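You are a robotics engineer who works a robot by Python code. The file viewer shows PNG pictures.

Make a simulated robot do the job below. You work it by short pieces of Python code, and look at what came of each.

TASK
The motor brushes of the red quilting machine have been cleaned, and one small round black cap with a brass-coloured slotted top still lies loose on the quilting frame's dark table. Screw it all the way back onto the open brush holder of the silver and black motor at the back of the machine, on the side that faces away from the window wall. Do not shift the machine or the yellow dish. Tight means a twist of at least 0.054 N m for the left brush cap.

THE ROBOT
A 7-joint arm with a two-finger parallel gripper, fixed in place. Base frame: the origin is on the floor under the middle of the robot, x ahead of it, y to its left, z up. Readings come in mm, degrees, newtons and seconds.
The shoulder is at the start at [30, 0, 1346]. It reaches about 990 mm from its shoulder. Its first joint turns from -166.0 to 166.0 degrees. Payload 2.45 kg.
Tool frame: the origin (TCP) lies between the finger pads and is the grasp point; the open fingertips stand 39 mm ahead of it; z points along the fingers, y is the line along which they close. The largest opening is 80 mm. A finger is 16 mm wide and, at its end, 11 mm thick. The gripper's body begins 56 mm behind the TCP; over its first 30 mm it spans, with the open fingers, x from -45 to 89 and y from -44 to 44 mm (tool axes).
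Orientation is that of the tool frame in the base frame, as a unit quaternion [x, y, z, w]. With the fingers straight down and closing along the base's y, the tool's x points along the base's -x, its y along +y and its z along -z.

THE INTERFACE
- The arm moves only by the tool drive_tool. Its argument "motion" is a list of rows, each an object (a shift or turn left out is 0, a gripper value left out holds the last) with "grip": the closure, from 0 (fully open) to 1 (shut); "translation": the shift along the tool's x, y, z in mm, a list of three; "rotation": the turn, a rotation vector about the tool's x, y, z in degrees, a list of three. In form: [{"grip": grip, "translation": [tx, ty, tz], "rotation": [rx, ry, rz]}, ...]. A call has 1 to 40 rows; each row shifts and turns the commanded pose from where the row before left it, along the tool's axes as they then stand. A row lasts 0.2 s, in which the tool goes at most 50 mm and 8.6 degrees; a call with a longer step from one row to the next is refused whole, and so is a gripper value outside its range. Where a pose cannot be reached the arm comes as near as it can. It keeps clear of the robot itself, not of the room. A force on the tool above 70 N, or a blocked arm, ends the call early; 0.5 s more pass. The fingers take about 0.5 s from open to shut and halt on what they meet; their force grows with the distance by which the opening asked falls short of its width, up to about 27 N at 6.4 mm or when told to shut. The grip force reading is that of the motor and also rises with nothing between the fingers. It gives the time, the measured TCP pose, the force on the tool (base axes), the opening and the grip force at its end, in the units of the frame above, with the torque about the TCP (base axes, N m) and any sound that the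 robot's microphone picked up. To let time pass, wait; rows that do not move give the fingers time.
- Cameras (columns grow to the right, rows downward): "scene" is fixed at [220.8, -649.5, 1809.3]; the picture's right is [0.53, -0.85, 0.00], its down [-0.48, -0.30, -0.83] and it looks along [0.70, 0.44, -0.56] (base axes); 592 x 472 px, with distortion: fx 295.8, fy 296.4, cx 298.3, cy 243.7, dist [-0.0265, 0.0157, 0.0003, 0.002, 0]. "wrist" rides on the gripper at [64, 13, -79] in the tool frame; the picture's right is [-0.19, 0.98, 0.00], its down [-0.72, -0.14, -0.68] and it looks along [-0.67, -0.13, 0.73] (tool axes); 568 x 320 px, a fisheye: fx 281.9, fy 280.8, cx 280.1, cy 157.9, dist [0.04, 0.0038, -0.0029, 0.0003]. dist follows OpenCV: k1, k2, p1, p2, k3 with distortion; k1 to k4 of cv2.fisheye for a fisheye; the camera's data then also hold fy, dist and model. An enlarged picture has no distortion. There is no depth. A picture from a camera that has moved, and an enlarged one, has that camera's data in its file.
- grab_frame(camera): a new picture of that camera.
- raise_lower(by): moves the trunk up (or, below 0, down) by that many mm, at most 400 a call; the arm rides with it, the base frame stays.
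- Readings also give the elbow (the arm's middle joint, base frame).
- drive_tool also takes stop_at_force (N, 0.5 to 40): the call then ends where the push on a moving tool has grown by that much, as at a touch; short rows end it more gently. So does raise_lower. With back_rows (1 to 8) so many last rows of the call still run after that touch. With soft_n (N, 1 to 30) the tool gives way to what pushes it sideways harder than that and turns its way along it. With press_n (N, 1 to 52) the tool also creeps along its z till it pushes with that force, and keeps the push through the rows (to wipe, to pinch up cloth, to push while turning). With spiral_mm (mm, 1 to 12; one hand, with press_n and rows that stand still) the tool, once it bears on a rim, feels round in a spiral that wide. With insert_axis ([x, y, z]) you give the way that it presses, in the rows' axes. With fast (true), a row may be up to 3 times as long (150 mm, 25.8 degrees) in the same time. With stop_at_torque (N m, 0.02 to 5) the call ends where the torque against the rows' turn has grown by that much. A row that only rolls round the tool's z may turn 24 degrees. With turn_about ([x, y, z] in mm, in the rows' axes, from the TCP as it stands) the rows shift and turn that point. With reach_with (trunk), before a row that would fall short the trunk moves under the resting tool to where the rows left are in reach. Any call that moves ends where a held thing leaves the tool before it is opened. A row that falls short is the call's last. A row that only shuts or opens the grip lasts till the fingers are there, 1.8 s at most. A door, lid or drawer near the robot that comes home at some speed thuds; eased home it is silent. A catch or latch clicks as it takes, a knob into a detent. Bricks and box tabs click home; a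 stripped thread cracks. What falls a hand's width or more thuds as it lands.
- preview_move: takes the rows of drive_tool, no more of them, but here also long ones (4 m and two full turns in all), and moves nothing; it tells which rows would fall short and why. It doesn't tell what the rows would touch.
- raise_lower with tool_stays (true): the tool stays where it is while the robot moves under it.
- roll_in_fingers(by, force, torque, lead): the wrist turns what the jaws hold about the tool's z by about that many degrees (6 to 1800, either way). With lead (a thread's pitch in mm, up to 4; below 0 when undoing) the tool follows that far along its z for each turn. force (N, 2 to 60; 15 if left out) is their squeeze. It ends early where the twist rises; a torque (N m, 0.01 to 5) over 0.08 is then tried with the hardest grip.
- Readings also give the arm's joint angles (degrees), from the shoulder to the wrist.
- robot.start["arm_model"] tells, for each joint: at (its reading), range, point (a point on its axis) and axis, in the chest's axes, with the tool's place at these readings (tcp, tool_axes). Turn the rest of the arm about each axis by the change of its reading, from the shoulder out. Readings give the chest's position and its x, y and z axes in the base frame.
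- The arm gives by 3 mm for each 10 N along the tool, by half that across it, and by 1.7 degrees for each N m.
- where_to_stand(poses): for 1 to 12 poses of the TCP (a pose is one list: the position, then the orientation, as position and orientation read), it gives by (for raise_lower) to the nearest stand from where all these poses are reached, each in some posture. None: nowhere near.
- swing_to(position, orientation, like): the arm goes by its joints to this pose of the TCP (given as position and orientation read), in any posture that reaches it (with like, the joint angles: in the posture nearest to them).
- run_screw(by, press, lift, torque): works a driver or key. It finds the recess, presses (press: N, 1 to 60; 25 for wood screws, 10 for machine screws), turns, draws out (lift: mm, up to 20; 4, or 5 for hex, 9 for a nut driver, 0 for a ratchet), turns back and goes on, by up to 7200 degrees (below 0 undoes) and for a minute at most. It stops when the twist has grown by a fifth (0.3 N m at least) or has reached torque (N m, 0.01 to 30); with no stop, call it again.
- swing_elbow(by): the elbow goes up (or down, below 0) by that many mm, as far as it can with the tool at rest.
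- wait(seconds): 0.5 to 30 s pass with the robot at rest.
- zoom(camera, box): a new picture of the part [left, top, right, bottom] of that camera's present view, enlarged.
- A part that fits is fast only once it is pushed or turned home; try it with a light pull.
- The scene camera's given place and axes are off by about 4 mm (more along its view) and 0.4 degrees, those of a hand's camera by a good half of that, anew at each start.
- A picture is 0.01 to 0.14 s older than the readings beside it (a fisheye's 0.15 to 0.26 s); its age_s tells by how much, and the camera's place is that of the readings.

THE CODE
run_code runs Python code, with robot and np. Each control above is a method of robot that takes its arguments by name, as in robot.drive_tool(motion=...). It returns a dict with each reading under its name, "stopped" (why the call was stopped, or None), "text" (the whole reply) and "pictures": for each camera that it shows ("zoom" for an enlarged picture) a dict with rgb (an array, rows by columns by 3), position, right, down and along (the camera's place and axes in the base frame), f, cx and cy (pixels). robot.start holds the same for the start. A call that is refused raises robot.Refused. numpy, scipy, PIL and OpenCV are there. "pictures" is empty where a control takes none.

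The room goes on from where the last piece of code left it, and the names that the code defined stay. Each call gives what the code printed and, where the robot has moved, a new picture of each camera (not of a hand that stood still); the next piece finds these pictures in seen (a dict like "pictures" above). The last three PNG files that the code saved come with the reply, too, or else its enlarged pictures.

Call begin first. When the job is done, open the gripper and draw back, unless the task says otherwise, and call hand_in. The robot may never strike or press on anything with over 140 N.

Request:
begin()

```text
The code runs in /workdir/runs/start0.
time_s: 0.0
position: [510.4, 45.0, 1297.2]
orientation: [0.0, 1.0, 0.0, 0.0]
wrist_force: [-0.1, -0.6, 0.2]
moment: [0.0, -0.02, 0.01]
gripper_width: 80.1
finger_force: 0.1
joint angles: [4.7, 19.8, 12.2, 111.2, -5.4, 49.5, 10.3]
elbow: [204.9, -6.3, 1715.7]
trunk travel left (down, up): [-375.0, 165.0]
chest position: [0.7, -0.5, 1345.7]
chest axes: [[1.0, -0.0002, -0.0003], [0.0002, 1.0, 0.0], [0.0003, 0.0, 1.0]]
at 0 s; pictures: scene, wrist
```

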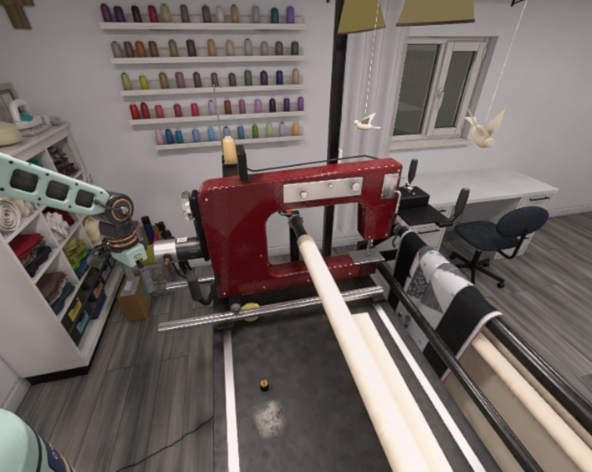

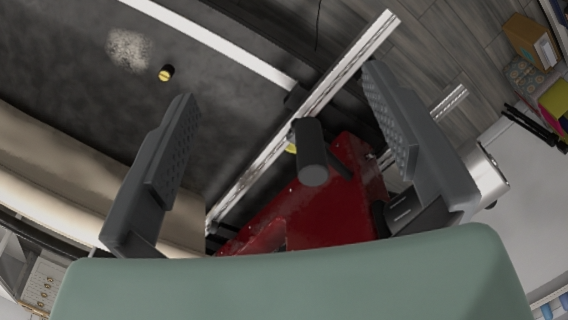

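```python
import json
print(robot.start.keys())
print(robot.start['arm_model'])
for k,v in robot.start['pictures'].items():
    print(k,{a:b for a,b in v.items() if a!='rgb'})
from PIL import Image
def Z(cam,box,name=None):
    r=robot.zoom(camera=cam,box=box)
    p=r['pictures']['zoom']
    if name: Image.fromarray(p['rgb']).save(name)
    return p
z1=Z('scene',[120,190,250,320],'a.png')
z2=Z('scene',[235,355,295,415],'b.png')
z3=Z('wrist',[130,40,200,110],'c.png')
print({a:b for a,b in z1.items() if a!='rgb'}, z1['rgb'].shape)
```

```text
dict_keys(['stopped', 'text', 'time_s', 'position', 'orientation', 'wrist_force', 'moment', 'gripper_width', 'finger_force', 'joint angles', 'elbow', 'trunk travel left (down, up)', 'chest position', 'chest axes', 'pictures', 'arm_model'])
{'at': [4.73, 19.82, 12.24, 111.2, -5.43, 49.53, 10.33], 'range': [[-164.0, 164.0], [-84.0, 118.0], [-147.0, 147.0], [2.0, 147.0], [-164.0, 164.0], [-115.0, 115.0], [-172.0, 172.0]], 'point': [[29.6, 0.0, -172.8], [29.6, 0.0, 0.3], [70.7, -3.5, 114.8], [203.5, -6.0, 368.8], [318.9, 11.2, 321.0], [509.5, 45.9, 155.8], [509.5, 45.9, 85.8]], 'axis': [[0.0003, 0.0, -1.0], [0.0824, 0.9966, 0.0001], [0.3377, -0.028, 0.9409], [-0.1182, 0.9904, 0.0719], [0.7485, 0.1364, -0.649], [-0.1794, 0.9838, -0.0002], [0.0001, -0.0002, -1.0]], 'slides': [False, False, False, False, False, False, False], 'tcp': [509.5, 45.9, -47.9], 'tool_axes': [[-1.0, -0.0001, -0.0001], [-0.0001, 1.0, -0.0002], [0.0001, -0.0002, -1.0]]}
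scene {'position': array([ 220.8, -649.5, 1809.3]), 'right': array([ 0.528 , -0.8492,  0.    ]), 'down': array([-0.4787, -0.2977, -0.826 ]), 'along': array([ 0.7014,  0.4361, -0.5637]), 'f': 295.8, 'cx': 298.3, 'cy': 243.7, 'fy': 296.4, 'dist': array([-0.0265,  0.0157,  0.0003,  0.002 ,  0.    ]), 'model': 'radial', 'age_s': 0.052}
wrist {'position': array([ 446.1,   58.1, 1377.7]), 'right': array([ 1.939e-01,  9.810e-01, -2.000e-04]), 'down': array([ 0.7187, -0.142 ,  0.6806]), 'along': array([ 0.6677, -0.1322, -0.7326]), 'f': 281.9, 'cx': 280.1, 'cy': 157.9, 'fy': 280.8, 'dist': array([ 0.04  ,  0.0038, -0.0029,  0.0003]), 'model': 'fisheye', 'age_s': 0.18}
{'position': array([ 220.8, -649.5, 1809.3]), 'right': array([ 0.528 , -0.8492,  0.    ]), 'down': array([-0.4787, -0.2977, -0.826 ]), 'along': array([ 0.7014,  0.4361, -0.5637]), 'f': 1073.8, 'cx': 711.3, 'cy': 196.7, 'age_s': 0.052} (476, 592, 3)
at 0 s; pictures: a.png, b.png, c.png
```

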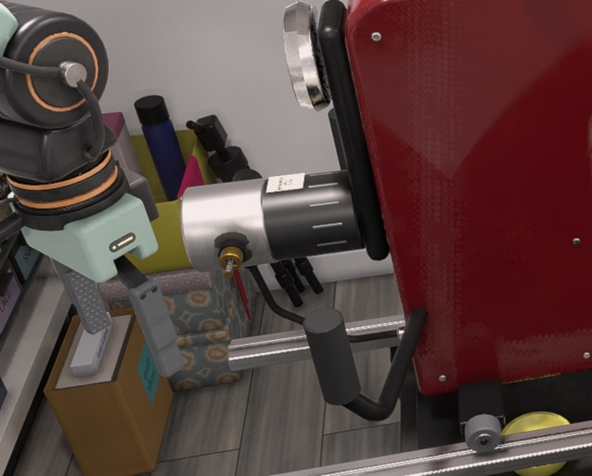

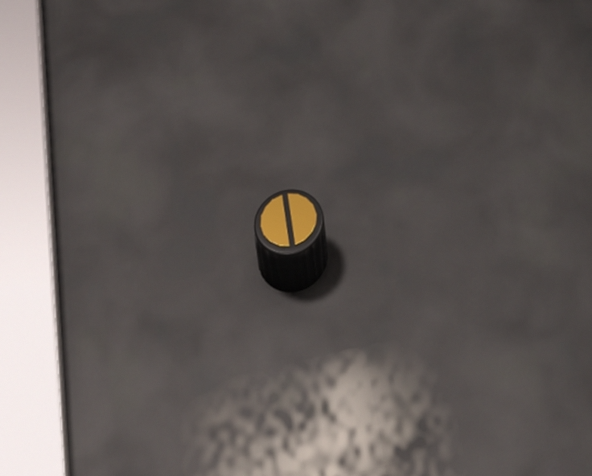

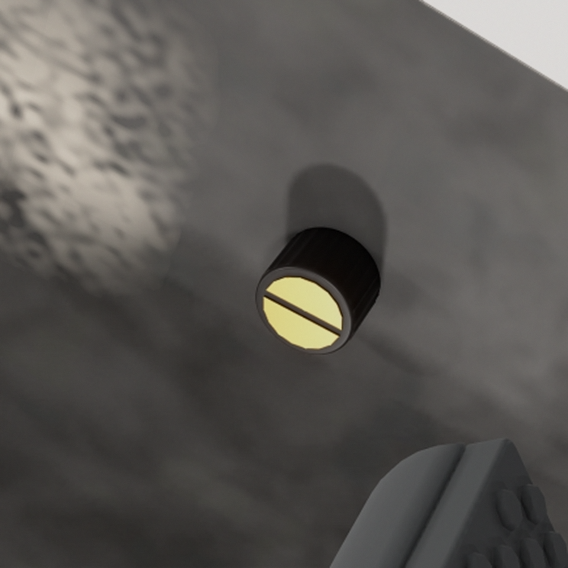

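```python
import cv2
from scipy.spatial.transform import Rotation as Rot
np.set_printoptions(precision=2,suppress=True)
def meta(p): return {a:b for a,b in p.items() if a!='rgb'}
def ray(p,u,v):
    f=p['f'];fy=p.get('fy',f)
    K=np.array([[f,0,p['cx']],[0,fy,p['cy']],[0,0,1.]])
    m=p.get('model')
    pt=np.array([[[u,v]]],float)
    if m=='fisheye':
        x,y=(u-p['cx'])/f,(v-p['cy'])/fy
        td=np.hypot(x,y); th=td; k=p['dist']
        for i in range(20):
            th=td/(1+k[0]*th**2+k[1]*th**4+k[2]*th**6+k[3]*th**8)
        d=np.array([x/max(td,1e-9)*np.sin(th),y/max(td,1e-9)*np.sin(th),np.cos(th)])
    elif m=='radial':
        x,y=cv2.undistortPoints(pt,K,np.array(p['dist']))[0,0]; d=np.array([x,y,1])
    else:
        d=np.array([(u-p['cx'])/f,(v-p['cy'])/fy,1])
    w=d[0]*np.array(p['right'])+d[1]*np.array(p['down'])+d[2]*np.array(p['along'])
    return np.array(p['position'],float),w/np.linalg.norm(w)
def proj(p,X):
    d=np.array(X,float)-p['position']
    c=np.array([d@p['right'],d@p['down'],d@p['along']])
    f=p['f'];fy=p.get('fy',f);m=p.get('model')
    if m=='fisheye':
        r=np.hypot(c[0],c[1]);th=np.arctan2(r,c[2]);k=p['dist']
        td=th*(1+k[0]*th**2+k[1]*th**4+k[2]*th**6+k[3]*th**8)
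        x,y=c[0]/r*td,c[1]/r*td
    elif m=='radial':
        x,y=c[0]/c[2],c[1]/c[2];k=p['dist'];r2=x*x+y*y
        s=1+k[0]*r2+k[1]*r2*r2+k[4]*r2**3
        x,y=x*s+2*k[2]*x*y+k[3]*(r2+2*x*x),y*s+k[2]*(r2+2*y*y)+2*k[3]*x*y
    else: x,y=c[0]/c[2],c[1]/c[2]
    return np.array([p['cx']+f*x,p['cy']+fy*y])
def tri(rays):
    A=np.zeros((3,3));b=np.zeros(3)
    for o,d in rays:
        M=np.eye(3)-np.outer(d,d);A+=M;b+=M@o
    X=np.linalg.solve(A,b)
    return X,[round(float(np.linalg.norm(np.cross(X-o,d))),2) for o,d in rays]
print(meta(z2),meta(z3))
X,e=tri([ray(z2,288.5,220),ray(z3,303,312)]);print(X,e)
print('diam',np.linalg.norm(X-z2['position']),(X-z2['position'])@z2['along']*70/z2['f'],(X-z3['position'])@z3['along']*94/z3['f'])
z4=Z('scene',[155,245,190,280],'a.png')
z5=Z('wrist',[360,110,540,290],'b.png')
z6=Z('scene',[130,150,430,450],'c.png')
```

```text
{'position': array([ 220.8, -649.5, 1809.3]), 'right': array([ 0.53, -0.85,  0.  ]), 'down': array([-0.48, -0.3 , -0.83]), 'along': array([ 0.7 ,  0.44, -0.56]), 'f': 2311.6, 'cx': 559.6, 'cy': -870.6, 'age_s': 0.052} {'position': array([ 446.1,   58.1, 1377.7]), 'right': array([ 0.19,  0.98, -0.  ]), 'down': array([ 0.72, -0.14,  0.68]), 'along': array([ 0.67, -0.13, -0.73]), 'f': 1756.0, 'cx': 1083.3, 'cy': 865.9, 'age_s': 0.18}
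[ 648.27 -243.5   830.57] [2.62, 2.62]
diam 1142.580173364711 31.148079183487518 30.817191314103
at 0 s; pictures: a.png, b.png, c.png
```

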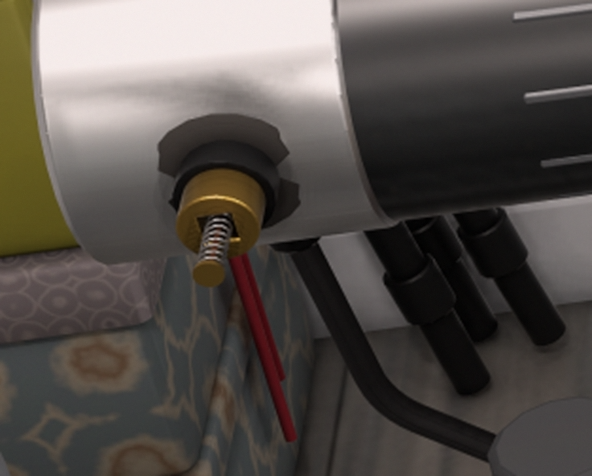

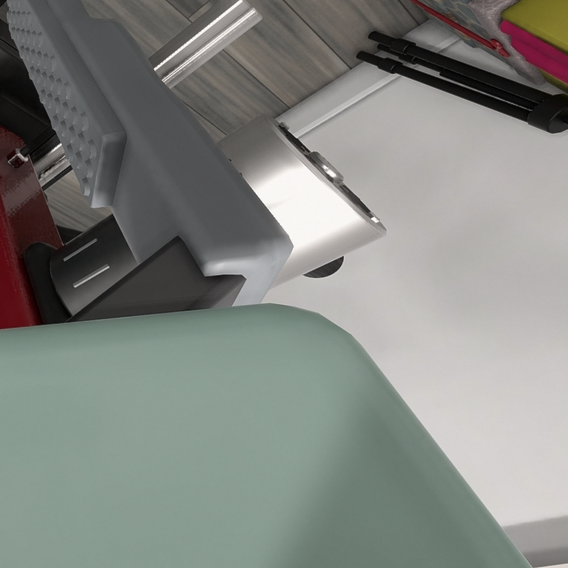

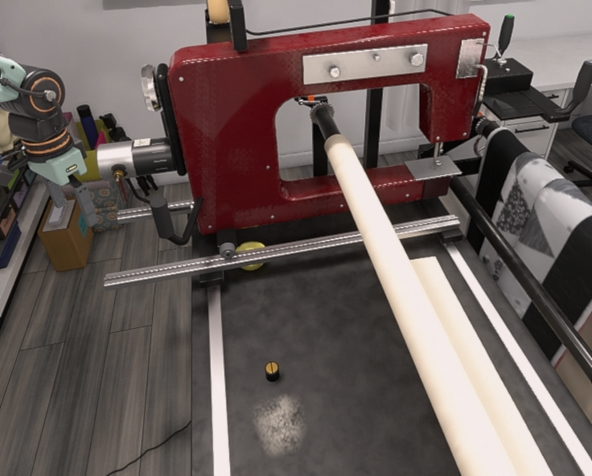

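```python
S=robot.start['pictures']['scene'];W=robot.start['pictures']['wrist']
def atz(p,u,v,z):
    o,d=ray(p,u,v);return o+d*(z-o[2])/d[2]
a=atz(z6,213,290,808);b=atz(z6,222,470,808);print(a,b,np.degrees(np.arctan2(*(a-b)[[1,0]])))
a=atz(W,125,0,808);b=atz(W,292,85,808);print(a,b,np.degrees(np.arctan2(*(b-a)[[1,0]])))
a=atz(z6,106,280,900);b=atz(z6,455,219,900);print(a,b,np.degrees(np.arctan2(*(b-a)[[1,0]])))
print(tri([ray(S,159,327),ray(W,394,15)]))
print('handle top',tri([ray(z1,323,320),ray(W,313,175)]))
o,d=ray(z4,219,228)
for t in range(900,1500,50): print(o+d*t, proj(z5,o+d*t))
```

```text
[745.32  28.65 808.  ] [ 442.92 -278.74  808.  ] 45.46845919546626
[ 465.33 -272.06  808.  ] [749.12  25.47 808.  ] 46.354563510239835
[580.85 210.37 900.  ] [1243.87 -444.53  900.  ] -44.64689572846692
(array([594.73, 239.64, 870.8 ]), [3.51, 3.51])
handle top (array([ 671.28,   49.54, 1162.38]), [2.6, 2.6])
[ 578.19    5.02 1305.44] [-248.24  350.34]
[ 598.05   41.39 1277.45] [-115.27  289.77]
[ 617.9    77.75 1249.46] [-19.67 246.21]
[ 637.76  114.11 1221.47] [ 52.37 213.39]
[ 657.61  150.47 1193.48] [108.61 187.77]
[ 677.47  186.84 1165.49] [153.73 167.22]
[ 697.32  223.2  1137.49] [190.73 150.36]
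[ 717.18  259.56 1109.5 ] [221.62 136.29]
[ 737.03  295.92 1081.51] [247.8  124.36]
[ 756.89  332.29 1053.52] [270.28 114.12]
[ 776.74  368.65 1025.53] [289.78 105.24]
[796.6  405.01 997.53] [306.86  97.46]
at 0 s; pictures: none, as the robot has not moved
```

```python
st={'r':robot.start}
def upd(r):
    if 'position' in r: st['r']=r
    return r
def pose():
    r=st['r'];return np.array(r['position'],float),Rot.from_quat(r['orientation'])
def show(r):
    print({k:r[k] for k in ['stopped','time_s','position','orientation','wrist_force','moment','gripper_width','finger_force','joint angles','elbow'] if k in r})
def mkR(z,x):
    z=np.array(z,float);z/=np.linalg.norm(z);x=np.array(x,float);x-=z*(x@z);x/=np.linalg.norm(x)
    return Rot.from_matrix(np.c_[x,np.cross(z,x),z])
def rows_to(P,R,step=30,dstep=6,start=None,grip=None):
    p0,R0=start if start else pose()
    P=np.array(P,float)
    rv=(R0.inv()*R).as_rotvec()
    n=max(1,int(np.ceil(max(np.linalg.norm(P-p0)/step,np.degrees(np.linalg.norm(rv))/dstep))))
    rows=[]
    for i in range(n):
        Ri=R0*Rot.from_rotvec(rv*i/n)
        row={'translation':Ri.inv().apply((P-p0)/n).tolist(),'rotation':np.degrees(rv/n).tolist()}
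        if grip is not None: row['grip']=grip
        rows.append(row)
    return rows
def go(P,R=None,step=30,dstep=6,grip=None,quiet=False,**kw):
    if R is None: R=pose()[1]
    rows=rows_to(P,R,step,dstep,grip=grip)
    for i in range(0,len(rows),40):
        r=upd(robot.drive_tool(motion=rows[i:i+40],**kw))
        if r['stopped']: break
    if not quiet: show(r)
    return r
def prev(P,R):
    r=robot.preview_move(motion=rows_to(P,R));print(r['text'])
U=np.array([1,1,0])/2**.5;V=np.array([1,-1,0])/2**.5;UP=np.array([0,0,1.])
t=np.radians(35)
R1=mkR(U*np.sin(t)-UP*np.cos(t),-U)
prev([520,40,1230],R1)
r=go([520,40,1230],R1)
print(r['text'])
```

```text
every row is in reach
{'stopped': None, 'time_s': 2.6, 'position': [519.4, 41.1, 1230.1], 'orientation': [-0.366, 0.881, 0.114, 0.278], 'wrist_force': [-1.4, -0.3, 0.8], 'moment': [0.05, -0.01, -0.04], 'gripper_width': 80.1, 'finger_force': 0.0, 'joint angles': [50.0, 33.5, 52.9, 128.2, 7.0, 7.2, -59.5], 'elbow': [211.7, -163.1, 1673.9]}
time_s: 2.6
position: [519.4, 41.1, 1230.1]
orientation: [-0.366, 0.881, 0.114, 0.278]
wrist_force: [-1.4, -0.3, 0.8]
moment: [0.05, -0.01, -0.04]
gripper_width: 80.1
finger_force: 0.0
joint angles: [50.0, 33.5, 52.9, 128.2, 7.0, 7.2, -59.5]
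elbow: [211.7, -163.1, 1673.9]
joints allow a turn about the tool's z of: [290.0, -190.0]
trunk travel left (down, up): [-375.0, 165.0]
chest position: [0.5, -0.4, 1345.7]
chest axes: [[1.0, -0.0002, -0.0002], [0.0002, 1.0, -0.0002], [0.0002, 0.0002, 1.0]]
at 3 s; pictures: scene, wrist
```

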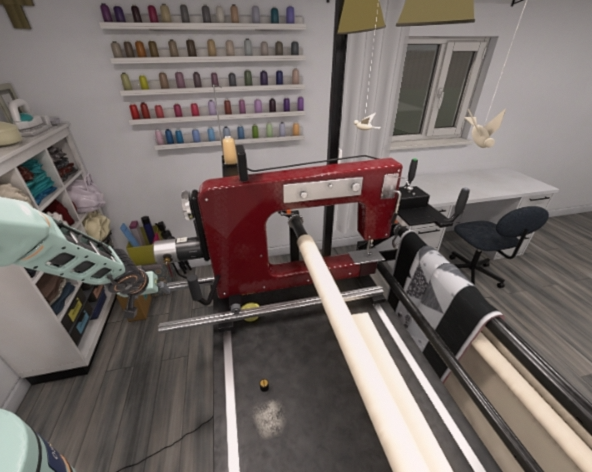

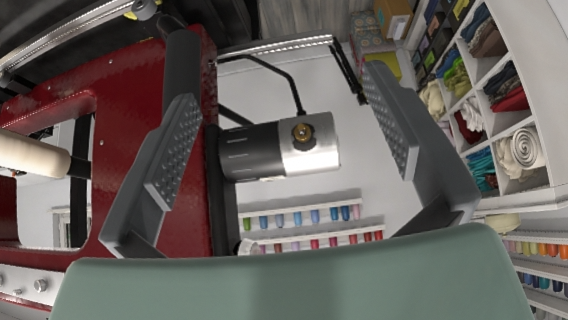

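```python
h1=Z('wrist',[273,103,333,163],'a.png');print(meta(h1))
s1=Z('scene',[155,245,190,280],'b.png');print(meta(s1))
h1b=Z('wrist',[200,80,360,200],'c.png');print(meta(h1b))
```

```text
{'position': array([ 442.2,  -17.5, 1259.7]), 'right': array([-0.58,  0.81,  0.11]), 'down': array([0.24, 0.04, 0.97]), 'along': array([ 0.78,  0.59, -0.22]), 'f': 2118.9, 'cx': 107.7, 'cy': 476.0, 'age_s': 0.158}
{'position': array([ 220.8, -649.5, 1809.3]), 'right': array([ 0.53, -0.85,  0.  ]), 'down': array([-0.48, -0.3 , -0.83]), 'along': array([ 0.7 ,  0.44, -0.56]), 'f': 4001.3, 'cx': 2010.1, 'cy': -17.1, 'age_s': 0.097}
{'position': array([ 442.2,  -17.5, 1259.7]), 'right': array([-0.58,  0.81,  0.11]), 'down': array([0.24, 0.04, 0.97]), 'along': array([ 0.78,  0.59, -0.22]), 'f': 954.5, 'cx': 284.2, 'cy': 348.8, 'age_s': 0.158}
at 3 s; pictures: a.png, b.png, c.png
```

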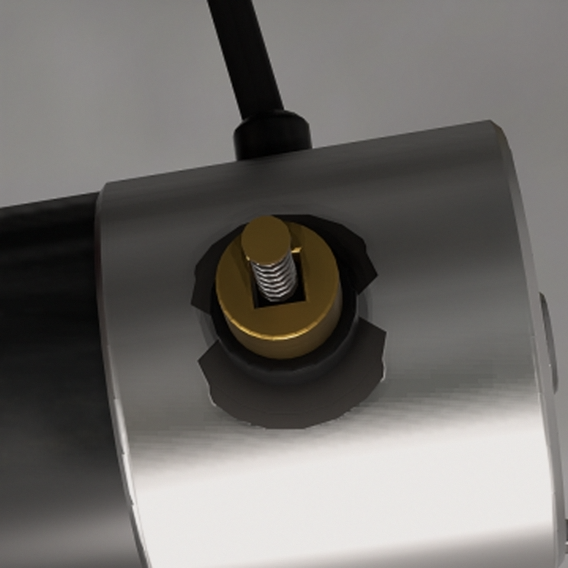

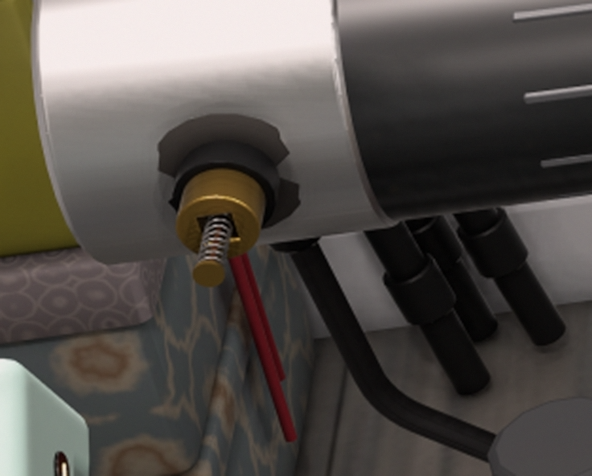

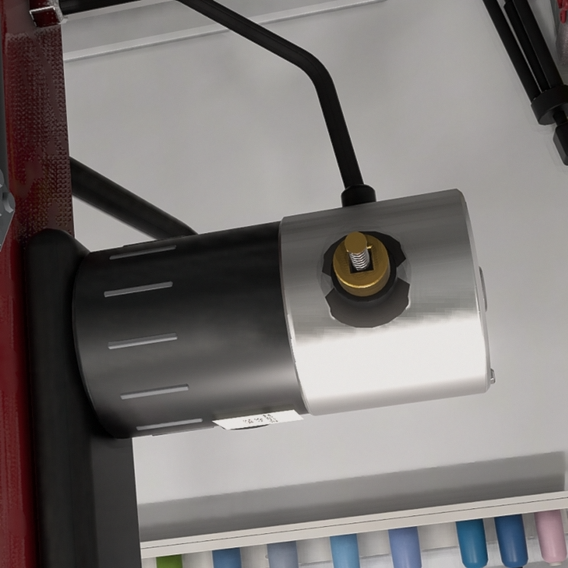

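```python
D,e=tri([ray(h1,265,238),ray(s1,208,274)]);print('disc',D,e)
F,e=tri([ray(h1,277,277),ray(s1,219,226)]);print('face',F,e)
print('dia face',(F-h1['position'])@h1['along']*120/h1['f'],(F-s1['position'])@s1['along']*85/s1['f'], 'disc dia',(D-h1['position'])@h1['along']*49/h1['f'])
# camera from the left side
def campose(C,target,xhint):
    # tool pose so that camera at C looks at target
    a=np.array([-0.67,-0.13,0.73]);a/=np.linalg.norm(a)
    w=np.array(target,float)-C;w/=np.linalg.norm(w)
    R=mkR(w,xhint)*mkR(a,[1,0,0]).inv()
    return C-R.apply([64,13,-79]),R
C=F-U*130-V*110+UP*10
P,R=campose(C,F,-UP);print(P,R.as_matrix());prev(P,R)
```

```text
disc [ 670.65  188.95 1155.16] [1.83, 1.83]
face [ 685.75  204.16 1154.85] [1.84, 1.84]
dia face 19.426778371078644 22.673053026360325 disc dia 7.452113395300832
[ 617.38  199.52 1152.68] [[-0.71 -0.2   0.67]
 [-0.06  0.97  0.23]
 [-0.7   0.12 -0.7 ]]
every row is in reach
at 3 s; pictures: scene, wrist
```

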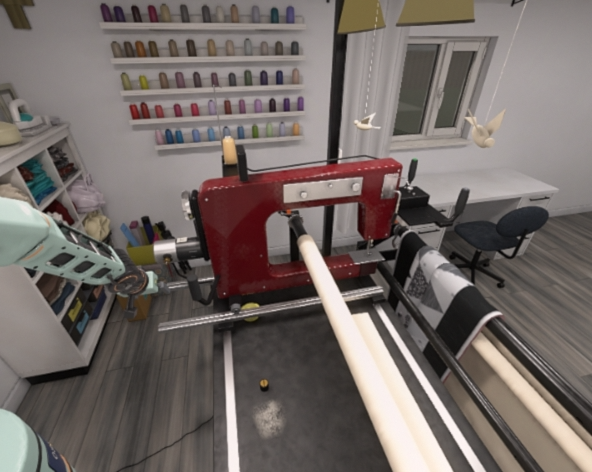

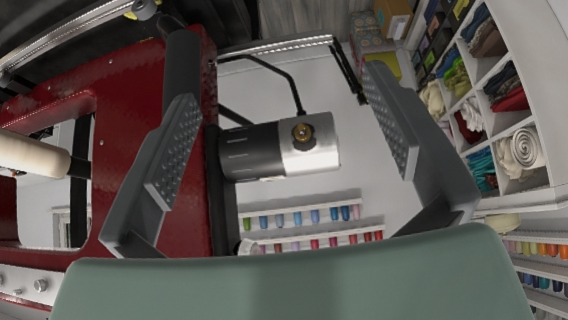

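```python
def zoomat(cam,X,half,name=None,base=None):
    p=base if base is not None else robot.grab_frame(camera=cam)['pictures'][cam]
    u,v=proj(p,X)
    H,Wd=p['rgb'].shape[:2]
    l=int(np.clip(round(u-half),0,Wd-2*half));t=int(np.clip(round(v-half),0,H-2*half))
    return Z(cam,[l,t,l+2*half,t+2*half],name)
C=F-U*140-V*140+UP*10
P,R=campose(C,F,-UP);print(P)
go(P,R)
robot.wait(seconds=0.5)
h2=zoomat('wrist',F,35,'a.png');print(meta(h2))
print(proj(h2,F),proj(h2,D))
```

```text
[ 589.63  205.22 1153.51]
{'stopped': None, 'time_s': 4.6, 'position': [591.5, 205.8, 1155.0], 'orientation': [-0.032, 0.92, 0.083, 0.381], 'wrist_force': [-0.7, 0.1, -0.3], 'moment': [0.01, 0.02, -0.01], 'gripper_width': 80.1, 'finger_force': 0.1, 'joint angles': [10.5, 47.4, 39.7, 120.9, 38.1, -37.8, -39.7], 'elbow': [348.8, -34.3, 1599.0]}
{'position': array([ 489.3,  205.4, 1166.8]), 'right': array([0.02, 0.96, 0.26]), 'down': array([ 0.05, -0.26,  0.96]), 'along': array([ 1.  , -0.  , -0.05]), 'f': 2118.9, 'cx': 299.9, 'cy': 298.5, 'age_s': 0.157}
[286.08 287.61] [112.01 327.65]
at 5 s; pictures: scene, wrist, a.png
```

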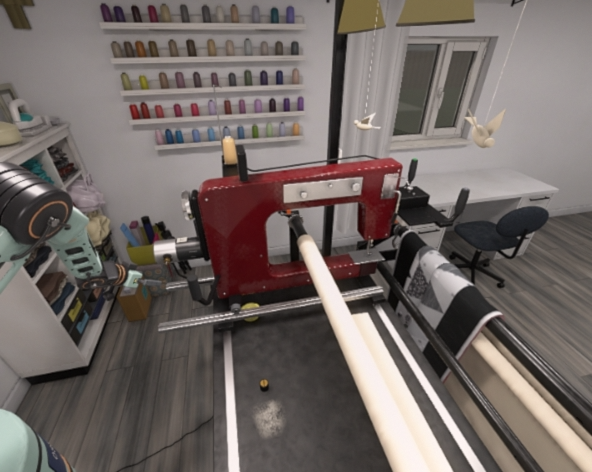

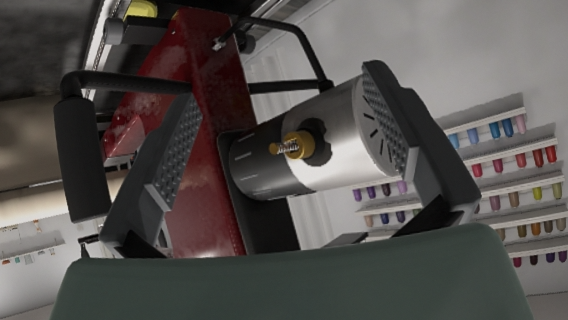

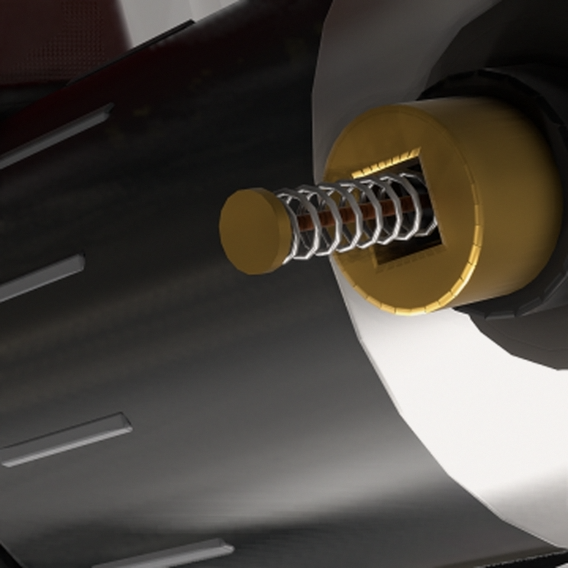

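```python
D,e=tri([ray(h1,265,238),ray(h2,250,232)]);print('disc',D,e)
F,e=tri([ray(h1,277,277),ray(h2,400,210)]);print('face',F,e)
print(F-D,np.linalg.norm(F-D))
print('dia',(F-h2['position'])@h2['along']*212/h2['f'],(F-h1['position'])@h1['along']*120/h1['f'])
# view from above
C=F-U*110-V*10+UP*150
P,R=campose(C,F,-U);print(P,R.as_matrix());prev(P,R)
```

```text
disc [ 683.7   202.51 1149.65] [0.52, 0.52]
face [ 698.01  217.13 1150.08] [0.45, 0.45]
[14.31 14.62  0.44] 20.464018164788083
dia 20.939449235609693 20.458673076316582
[ 655.66  182.3  1213.99] [[-0.71 -0.69 -0.15]
 [-0.7   0.72  0.01]
 [ 0.1   0.11 -0.99]]
every row is in reach
at 5 s; pictures: scene, wrist
```

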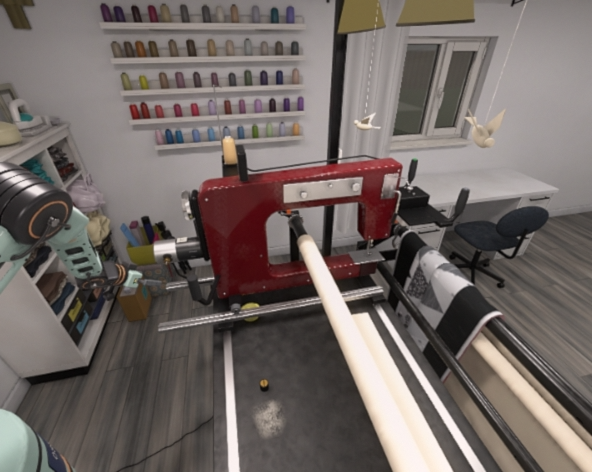

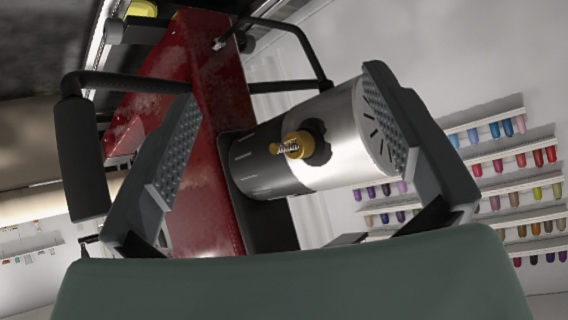

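```python
C=F-U*125-V*15+UP*160
P,R=campose(C,F,-U);print(P)
go([590,190,1230],R,quiet=True)
go(P,R)
upd(robot.wait(seconds=0.5))
h3=zoomat('wrist',F,35,'a.png');print(meta(h3))
print(proj(h3,F),proj(h3,D))
h3b=zoomat('wrist',F+V*30+U*30,100,'b.png');print(meta(h3b))
```

```text
[ 644.82  175.47 1225.8 ]
{'stopped': None, 'time_s': 9.5, 'position': [644.9, 173.9, 1228.0], 'orientation': [-0.378, 0.924, 0.027, -0.05], 'wrist_force': [-0.1, 0.0, 0.0], 'moment': [0.01, 0.01, -0.02], 'gripper_width': 80.1, 'finger_force': 0.2, 'joint angles': [-35.6, 51.9, -36.0, 75.5, 31.7, 68.9, -49.0], 'elbow': [319.1, 178.3, 1572.9]}
{'position': array([ 599.1,  138.7, 1311.7]), 'right': array([-0.55,  0.83,  0.07]), 'down': array([0.68, 0.4 , 0.61]), 'along': array([ 0.48,  0.38, -0.79]), 'f': 2118.9, 'cx': 284.3, 'cy': 290.9, 'age_s': 0.164}
[283.53 283.  ] [235.35 108.63]
{'position': array([ 599.1,  138.7, 1311.7]), 'right': array([-0.55,  0.83,  0.07]), 'down': array([0.68, 0.4 , 0.61]), 'along': array([ 0.48,  0.38, -0.79]), 'f': 705.9, 'cx': 372.5, 'cy': 176.7, 'age_s': 0.164}
at 10 s; pictures: scene, wrist, a.png, b.png
```

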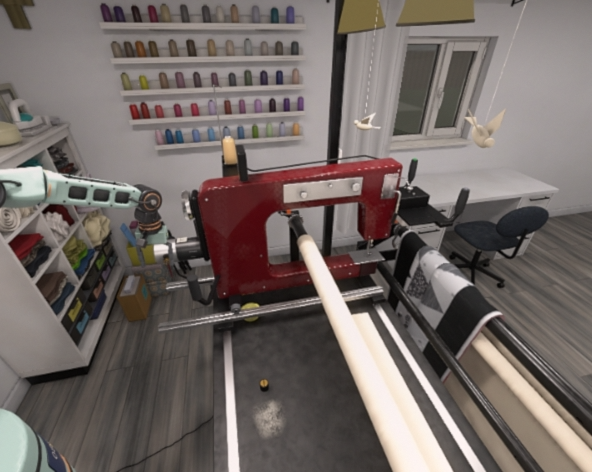

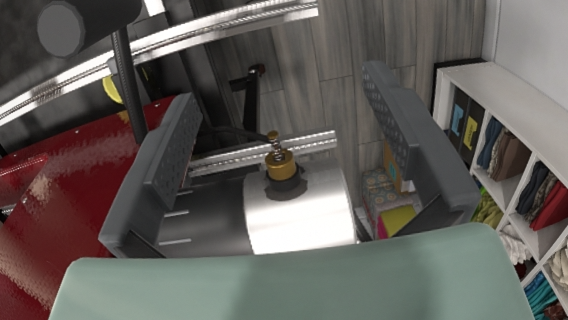

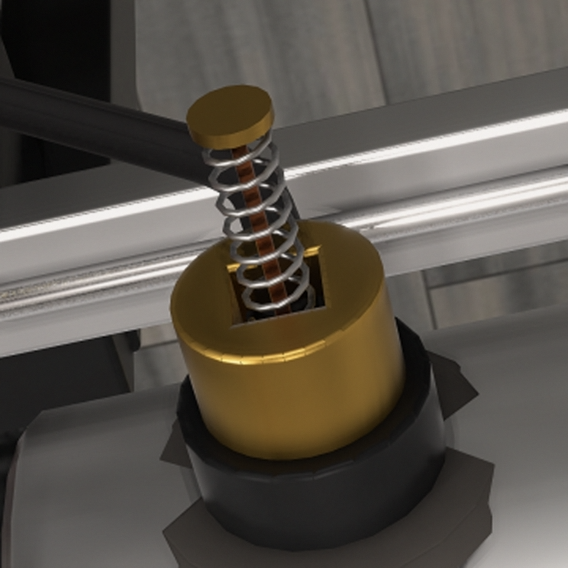

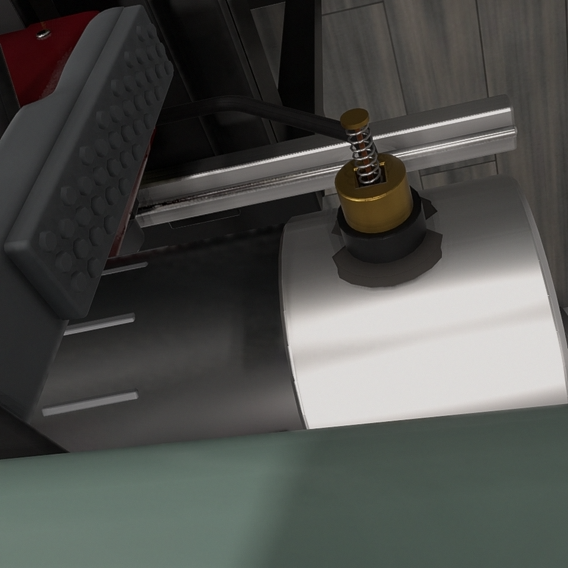

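```python
D,e=tri([ray(h1,265,238),ray(h2,250,232),ray(h3,229.5,110)]);print('disc',D,e)
F,e=tri([ray(h1,277,277),ray(h2,400,210),ray(h3,277.5,288)]);print('face',F,e)
print(F-D,np.degrees(np.arctan2((F-D)[1],(F-D)[0])))
def hdir(p,a,b):
    n=np.cross(ray(p,*a)[1],ray(p,*b)[1]);d=np.cross(n,UP);d/=np.linalg.norm(d)
    if d[0]<0:d=-d
    return np.degrees(np.arctan2(d[1],d[0]))
print(hdir(h3b,(185,168),(510,95)),hdir(h3,(0,229),(567,68)),hdir(h3b,(42,411),(137,394)))
h3c=Z('wrist',[140,0,330,70],'a.png');print(meta(h3c),h3c['rgb'].shape)
def overlay(p,circles,name,pts=()):
    im=np.ascontiguousarray(p['rgb']).copy()
    for c,ax,rad,col in circles:
        ax=np.array(ax,float);ax/=np.linalg.norm(ax)
        a=np.cross(ax,[0.3,0.1,0.9]);a/=np.linalg.norm(a);b=np.cross(ax,a)
        for t in np.linspace(0,2*np.pi,60,endpoint=False):
            u,v=proj(p,c+rad*(a*np.cos(t)+b*np.sin(t)))
            cv2.circle(im,(int(round(u)),int(round(v))),1,col,-1)
    for X in pts:
        u,v=proj(p,X);cv2.drawMarker(im,(int(round(u)),int(round(v))),(0,255,255),cv2.MARKER_CROSS,10,1)
    if name: Image.fromarray(im).save(name)
    return im
cs=[(F,U,10.3,(255,0,0)),(F+U*13,U,10.3,(0,255,0)),(F+U*13,U,12.5,(0,255,0)),(D,U,3.9,(255,0,0))]
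Image.fromarray(np.hstack([overlay(h,cs,None) for h in (h1,h2,h3)])).save('b.png')
```

```text
disc [ 683.97  202.42 1149.6 ] [0.62, 0.47, 0.32]
face [ 698.59  217.18 1150.02] [0.58, 0.44, 0.34]
[14.62 14.76  0.41] 45.28311127907851
-44.16877487594896 -40.31132940640511 -45.8426485971434
{'position': array([ 599.1,  138.7, 1311.7]), 'right': array([-0.55,  0.83,  0.07]), 'down': array([0.68, 0.4 , 0.61]), 'along': array([ 0.48,  0.38, -0.79]), 'f': 714.6, 'cx': 426.7, 'cy': 641.4, 'age_s': 0.164} (568, 568, 3)
at 10 s; pictures: a.png, b.png
```

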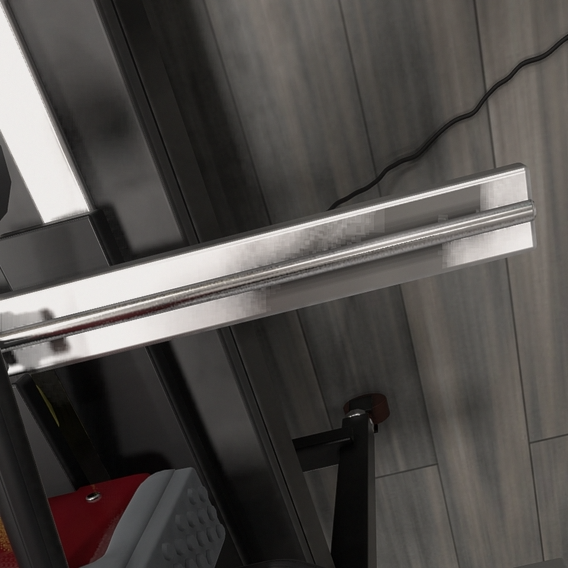

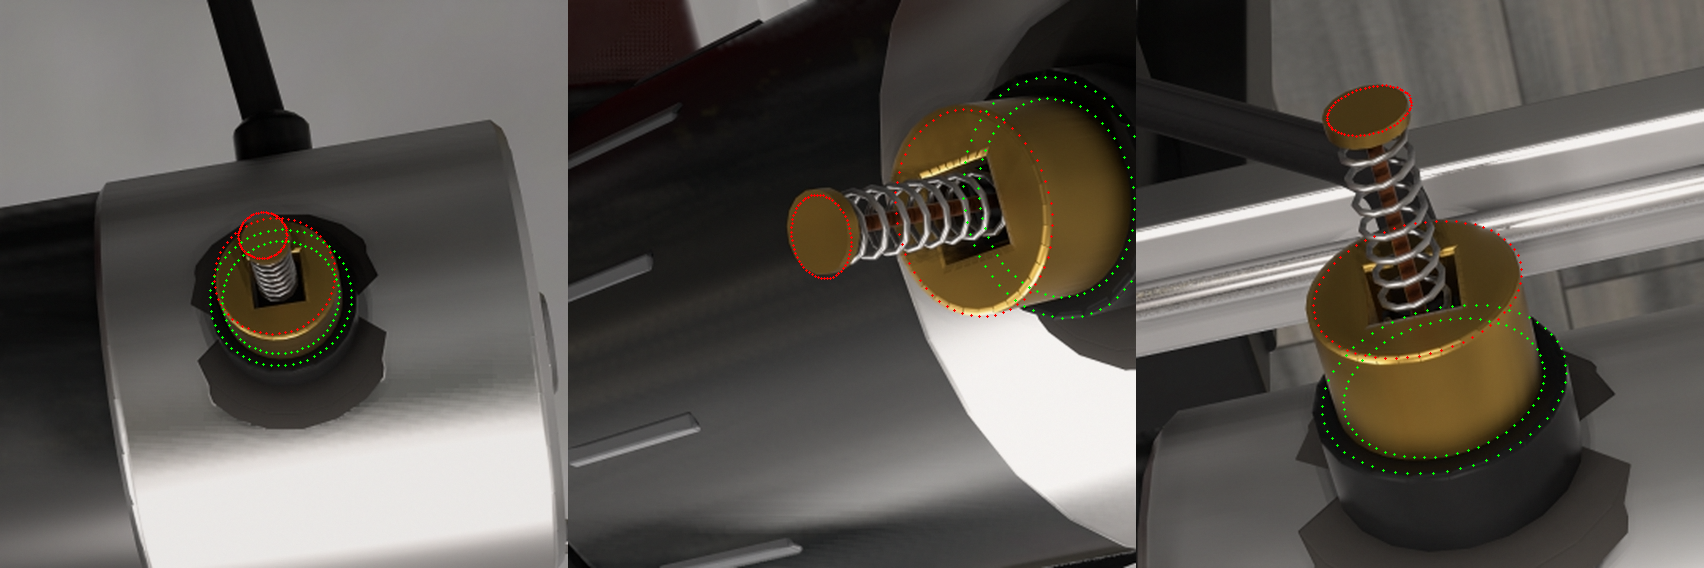

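```python
print(hdir(h3c,(0,297),(522,164)),hdir(h3c,(10,377),(535,247)))
obs=[]
R0=mkR(-UP,[-1,0,0])
go([570,110,1290],pose()[1],quiet=True)
go([520,-60,1290],R0,quiet=True)
CAP=np.array([648.3,-243.5,830.6])
prev([600,-243,1050],R0)
print(robot.where_to_stand(poses=[[648,-243,845,0,1,0,0]])['text'])
show(st['r'])
```

```text
-44.908514222690236 -44.82647505593397
every row is in reach
by: -300.0
{'stopped': None, 'time_s': 13.6, 'position': [520.5, -56.8, 1288.5], 'orientation': [-0.001, 1.0, 0.0, 0.0], 'wrist_force': [0.4, 0.2, -0.2], 'moment': [0.01, 0.01, 0.01], 'gripper_width': 80.1, 'finger_force': 0.0, 'joint angles': [-35.1, 31.4, -54.2, 109.7, 31.2, 54.9, -34.0], 'elbow': [239.2, 104.6, 1679.6]}
at 14 s; pictures: scene, wrist
```

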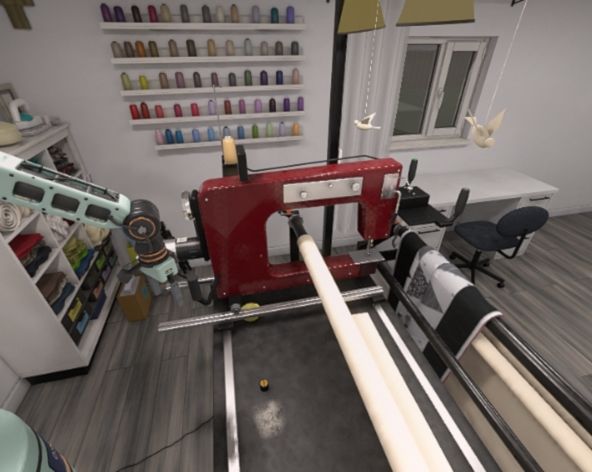

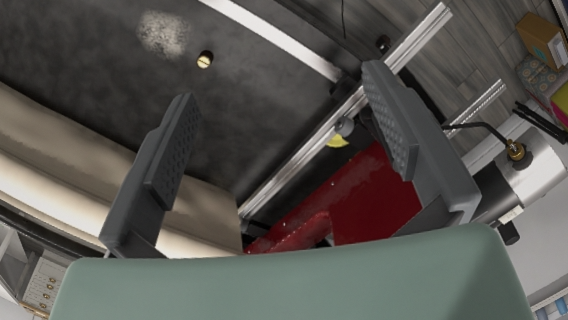

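```python
o,d=ray(S,297,225);t=(640-o@U)/(d@U);X=o+d*t;print('roller',X,X@V,'cap V,U',CAP@V,CAP@U)
go([540,-200,1290],R0,quiet=True)
r=upd(robot.raise_lower(by=-280));show(r)
go([600,-243,980],R0)
upd(robot.wait(seconds=0.5))
c1=zoomat('wrist',CAP,40,'a.png');print(meta(c1),proj(c1,CAP))
```

```text
roller [1039.65 -134.55 1234.89] 830.2826021993232 cap V,U 630.597827462163 286.2368250243144
{'stopped': None, 'time_s': 20.2, 'position': [538.6, -204.7, 1009.8], 'orientation': [0.002, 1.0, -0.001, 0.0], 'wrist_force': [-0.3, -0.1, -1.1], 'moment': [0.01, 0.0, -0.02], 'gripper_width': 80.1, 'finger_force': 0.0, 'joint angles': [-15.0, 38.0, -52.0, 99.0, 34.0, 60.1, -48.6], 'elbow': [297.0, 38.0, 1376.4]}
{'stopped': None, 'time_s': 21.3, 'position': [601.8, -240.1, 981.4], 'orientation': [-0.002, 1.0, 0.003, 0.001], 'wrist_force': [-0.5, 0.0, -0.1], 'moment': [0.01, -0.03, -0.03], 'gripper_width': 80.1, 'finger_force': 0.1, 'joint angles': [-6.1, 47.6, -47.4, 84.5, 37.5, 64.4, -48.7], 'elbow': [349.3, 5.7, 1320.3]}
{'position': array([ 536.4, -228.3, 1060.6]), 'right': array([0.19, 0.98, 0.01]), 'down': array([ 0.72, -0.14,  0.68]), 'along': array([ 0.67, -0.12, -0.73]), 'f': 1805.9, 'cx': 249.9, 'cy': 851.8, 'age_s': 0.158} [285.02 297.76]
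at 22 s; pictures: scene, wrist, a.png
```

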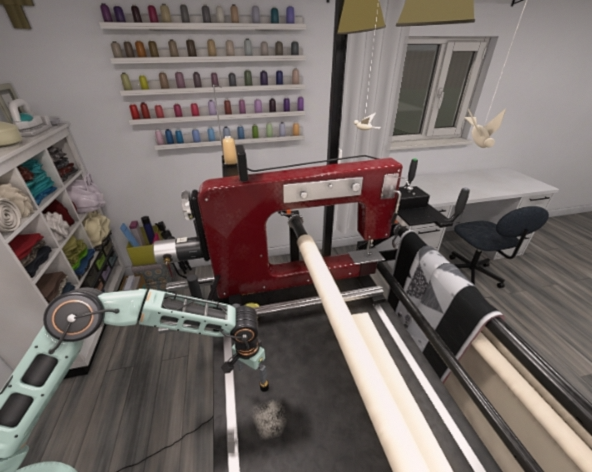

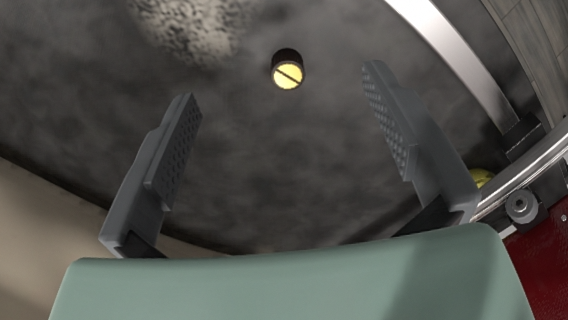

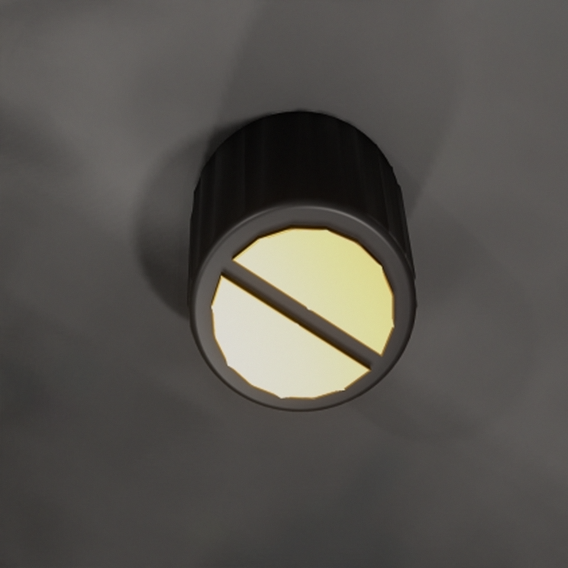

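```python
def settle(t=0.5): return upd(robot.wait(seconds=t))
def goto(P,R,tol=0.5,n=3,**kw):
    r=go(P,R,quiet=True,**kw)
    if r['stopped']: show(r);return r
    r=settle()
    for i in range(n):
        p,Q=pose()
        if np.linalg.norm(p-P)<tol and np.degrees((Q.inv()*R).magnitude())<0.25: break
        r=go(P,R,quiet=True,**kw)
        if r['stopped']: break
        r=settle()
    show(r);return r
views=[]
ims=[]
for yaw in [0,-85,85]:
    R=Rot.from_euler('z',yaw,degrees=True)*R0
    goto(np.array([650,-243,915.]),R,dstep=8)
    c=zoomat('wrist',CAP,50);c['tcp']=pose();views.append(c);ims.append(c['rgb'])
Image.fromarray(np.hstack(ims)).save('a.png')
```

```text
{'stopped': None, 'time_s': 27.5, 'position': [651.6, -244.0, 916.7], 'orientation': [-0.001, 1.0, -0.001, 0.002], 'wrist_force': [0.0, 0.5, -1.0], 'moment': [-0.02, 0.01, 0.0], 'gripper_width': 80.1, 'finger_force': 0.0, 'joint angles': [-2.8, 57.4, -44.1, 75.2, 41.1, 63.1, -46.1], 'elbow': [387.4, -10.1, 1260.1]}
{'stopped': None, 'time_s': 34.0, 'position': [649.3, -242.1, 915.7], 'orientation': [0.676, 0.737, 0.002, 0.0], 'wrist_force': [0.4, 0.7, -0.8], 'moment': [-0.01, -0.01, -0.01], 'gripper_width': 80.1, 'finger_force': 0.1, 'joint angles': [-8.8, 64.2, -58.9, 75.1, 55.2, 70.2, 32.3], 'elbow': [403.7, 21.7, 1222.2]}
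{'stopped': None, 'time_s': 43.1, 'position': [648.6, -243.8, 915.2], 'orientation': [-0.676, 0.737, 0.0, 0.001], 'wrist_force': [0.2, -0.1, -0.5], 'moment': [0.04, -0.02, 0.0], 'gripper_width': 80.1, 'finger_force': 0.0, 'joint angles': [6.1, 52.4, -26.7, 75.2, 25.0, 58.0, -122.2], 'elbow': [370.6, -55.0, 1287.0]}
at 43 s; pictures: scene, wrist, a.png
```

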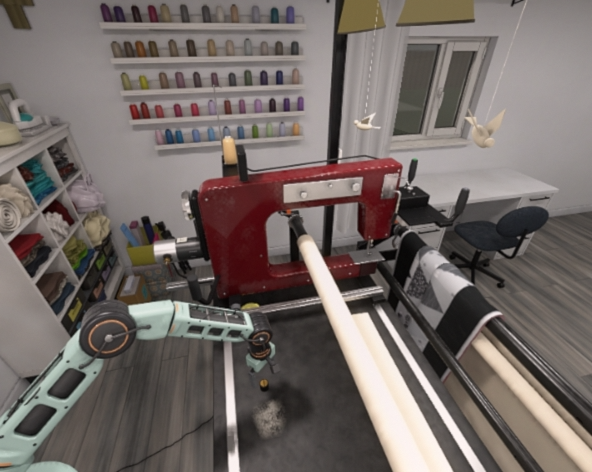

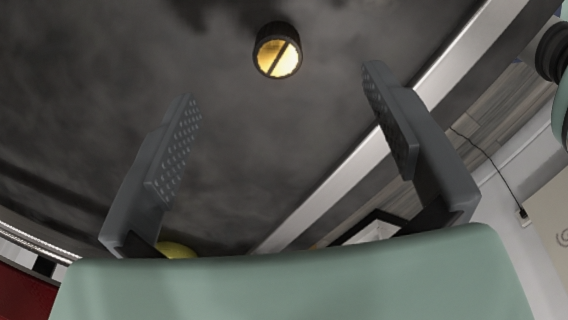

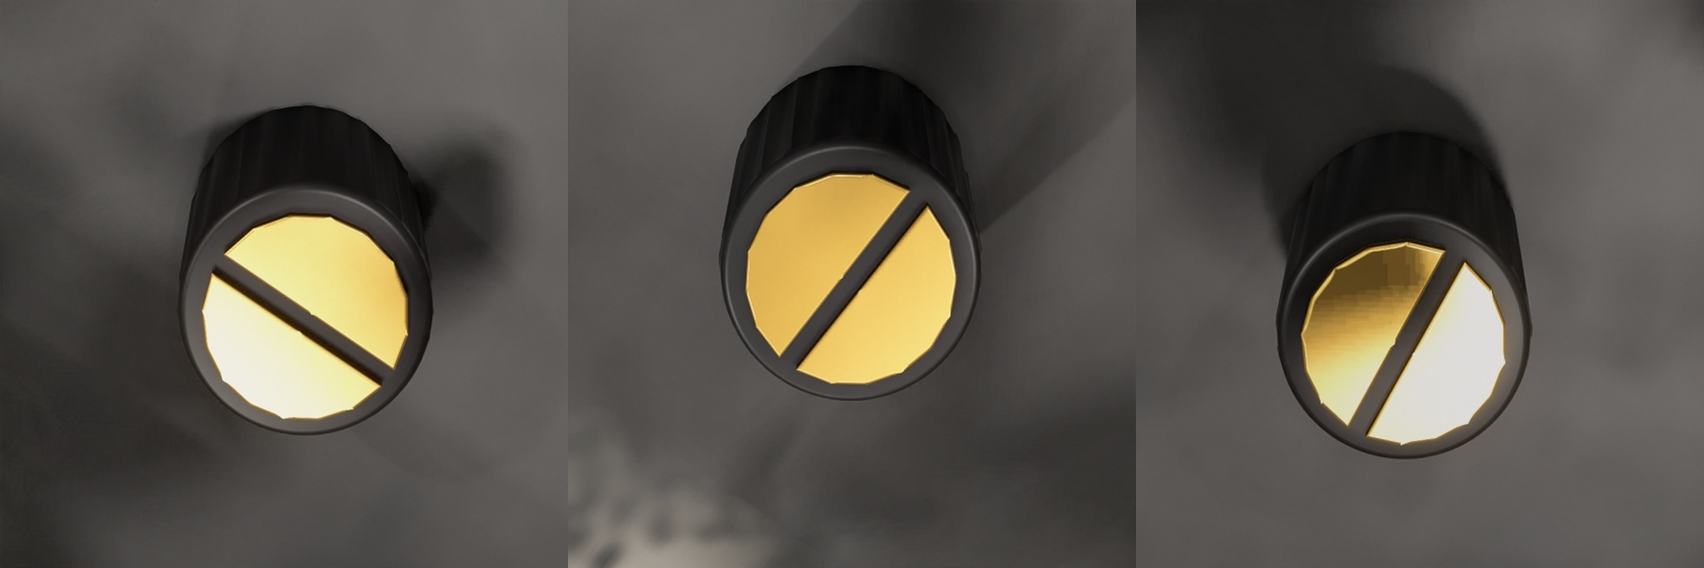

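```python
from scipy.optimize import least_squares
def corr(p,x):
    q=dict(p);M=np.c_[p['right'],p['down'],p['along']]
    Uu,_,Vt=np.linalg.svd(M);M=Uu@Vt
    q['position']=np.array(p['position'])+M@x[:3]
    M2=M@Rot.from_rotvec(np.radians(x[3:6])).as_matrix()
    q['right'],q['down'],q['along']=M2.T
    return q
obs=[(views[0],0,(306,323)),(views[1],0,(282,284)),(views[2],0,(268,348)),(c1,0,(303.5,317)),(z3,0,(303,314)),
 (h1,1,(265,238)),(h2,1,(250,232)),(h3,1,(229.5,110)),(h1,2,(277,277)),(h2,2,(400,210)),(h3,2,(277.5,288))]
def fit(obs,pts):
    def res(x):
        r=list(x[:3]/2.3*1)+list(x[3:6]/0.23)
        for p,i,uv in obs:
            q=corr(p,x);X=x[6+3*i:9+3*i];dep=(X-q['position'])@q['along']
            r+=list((proj(q,X)-uv)*dep/p['f']/(0.25+dep*0.0005))
        return np.array(r)
    s=least_squares(res,np.r_[np.zeros(6),np.ravel(pts)])
    cov=np.linalg.inv(s.jac.T@s.jac)
    print(s.x[:6],'\n',s.x[6:].reshape(-1,3),'\nsd',np.sqrt(np.diag(cov)),'\nres',s.fun[6:])
    return s.x
x=fit(obs,[CAP,D,F]);cal=x[:6]
CAP=x[6:9]
print(tri([ray(p,*uv) for p,i,uv in obs if i==0]))
cs=[(CAP,UP,12,(255,0,0)),(CAP-UP*2,UP,15,(0,255,0)),(CAP-UP*26,UP,15,(0,255,255))]
Image.fromarray(np.hstack([overlay(corr(h,cal),cs,None) for h in (views[0],views[1],z3)])).save('b.png')
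```

```text
[ 1.49  0.53  2.07  0.13 -0.05 -0.05] 
 [[ 649.93 -240.06  835.68]
 [ 683.54  203.56 1149.82]
 [ 698.01  218.15 1150.22]] 
sd [0.34 0.69 1.09 0.08 0.09 0.14 0.2  0.2  1.58 0.49 0.32 0.75 0.52 0.35
 0.76] 
res [-0.65 -0.76  0.25  0.24 -0.19  0.37  0.4   0.28  0.28 -0.02 -0.57 -0.53
  0.05  0.39  0.49  0.1  -0.77 -0.16  0.29  0.23  0.42 -0.21]
(array([ 649.67, -240.94,  834.83]), [0.26, 1.9, 1.27, 0.4, 1.11])
at 43 s; pictures: b.png
```

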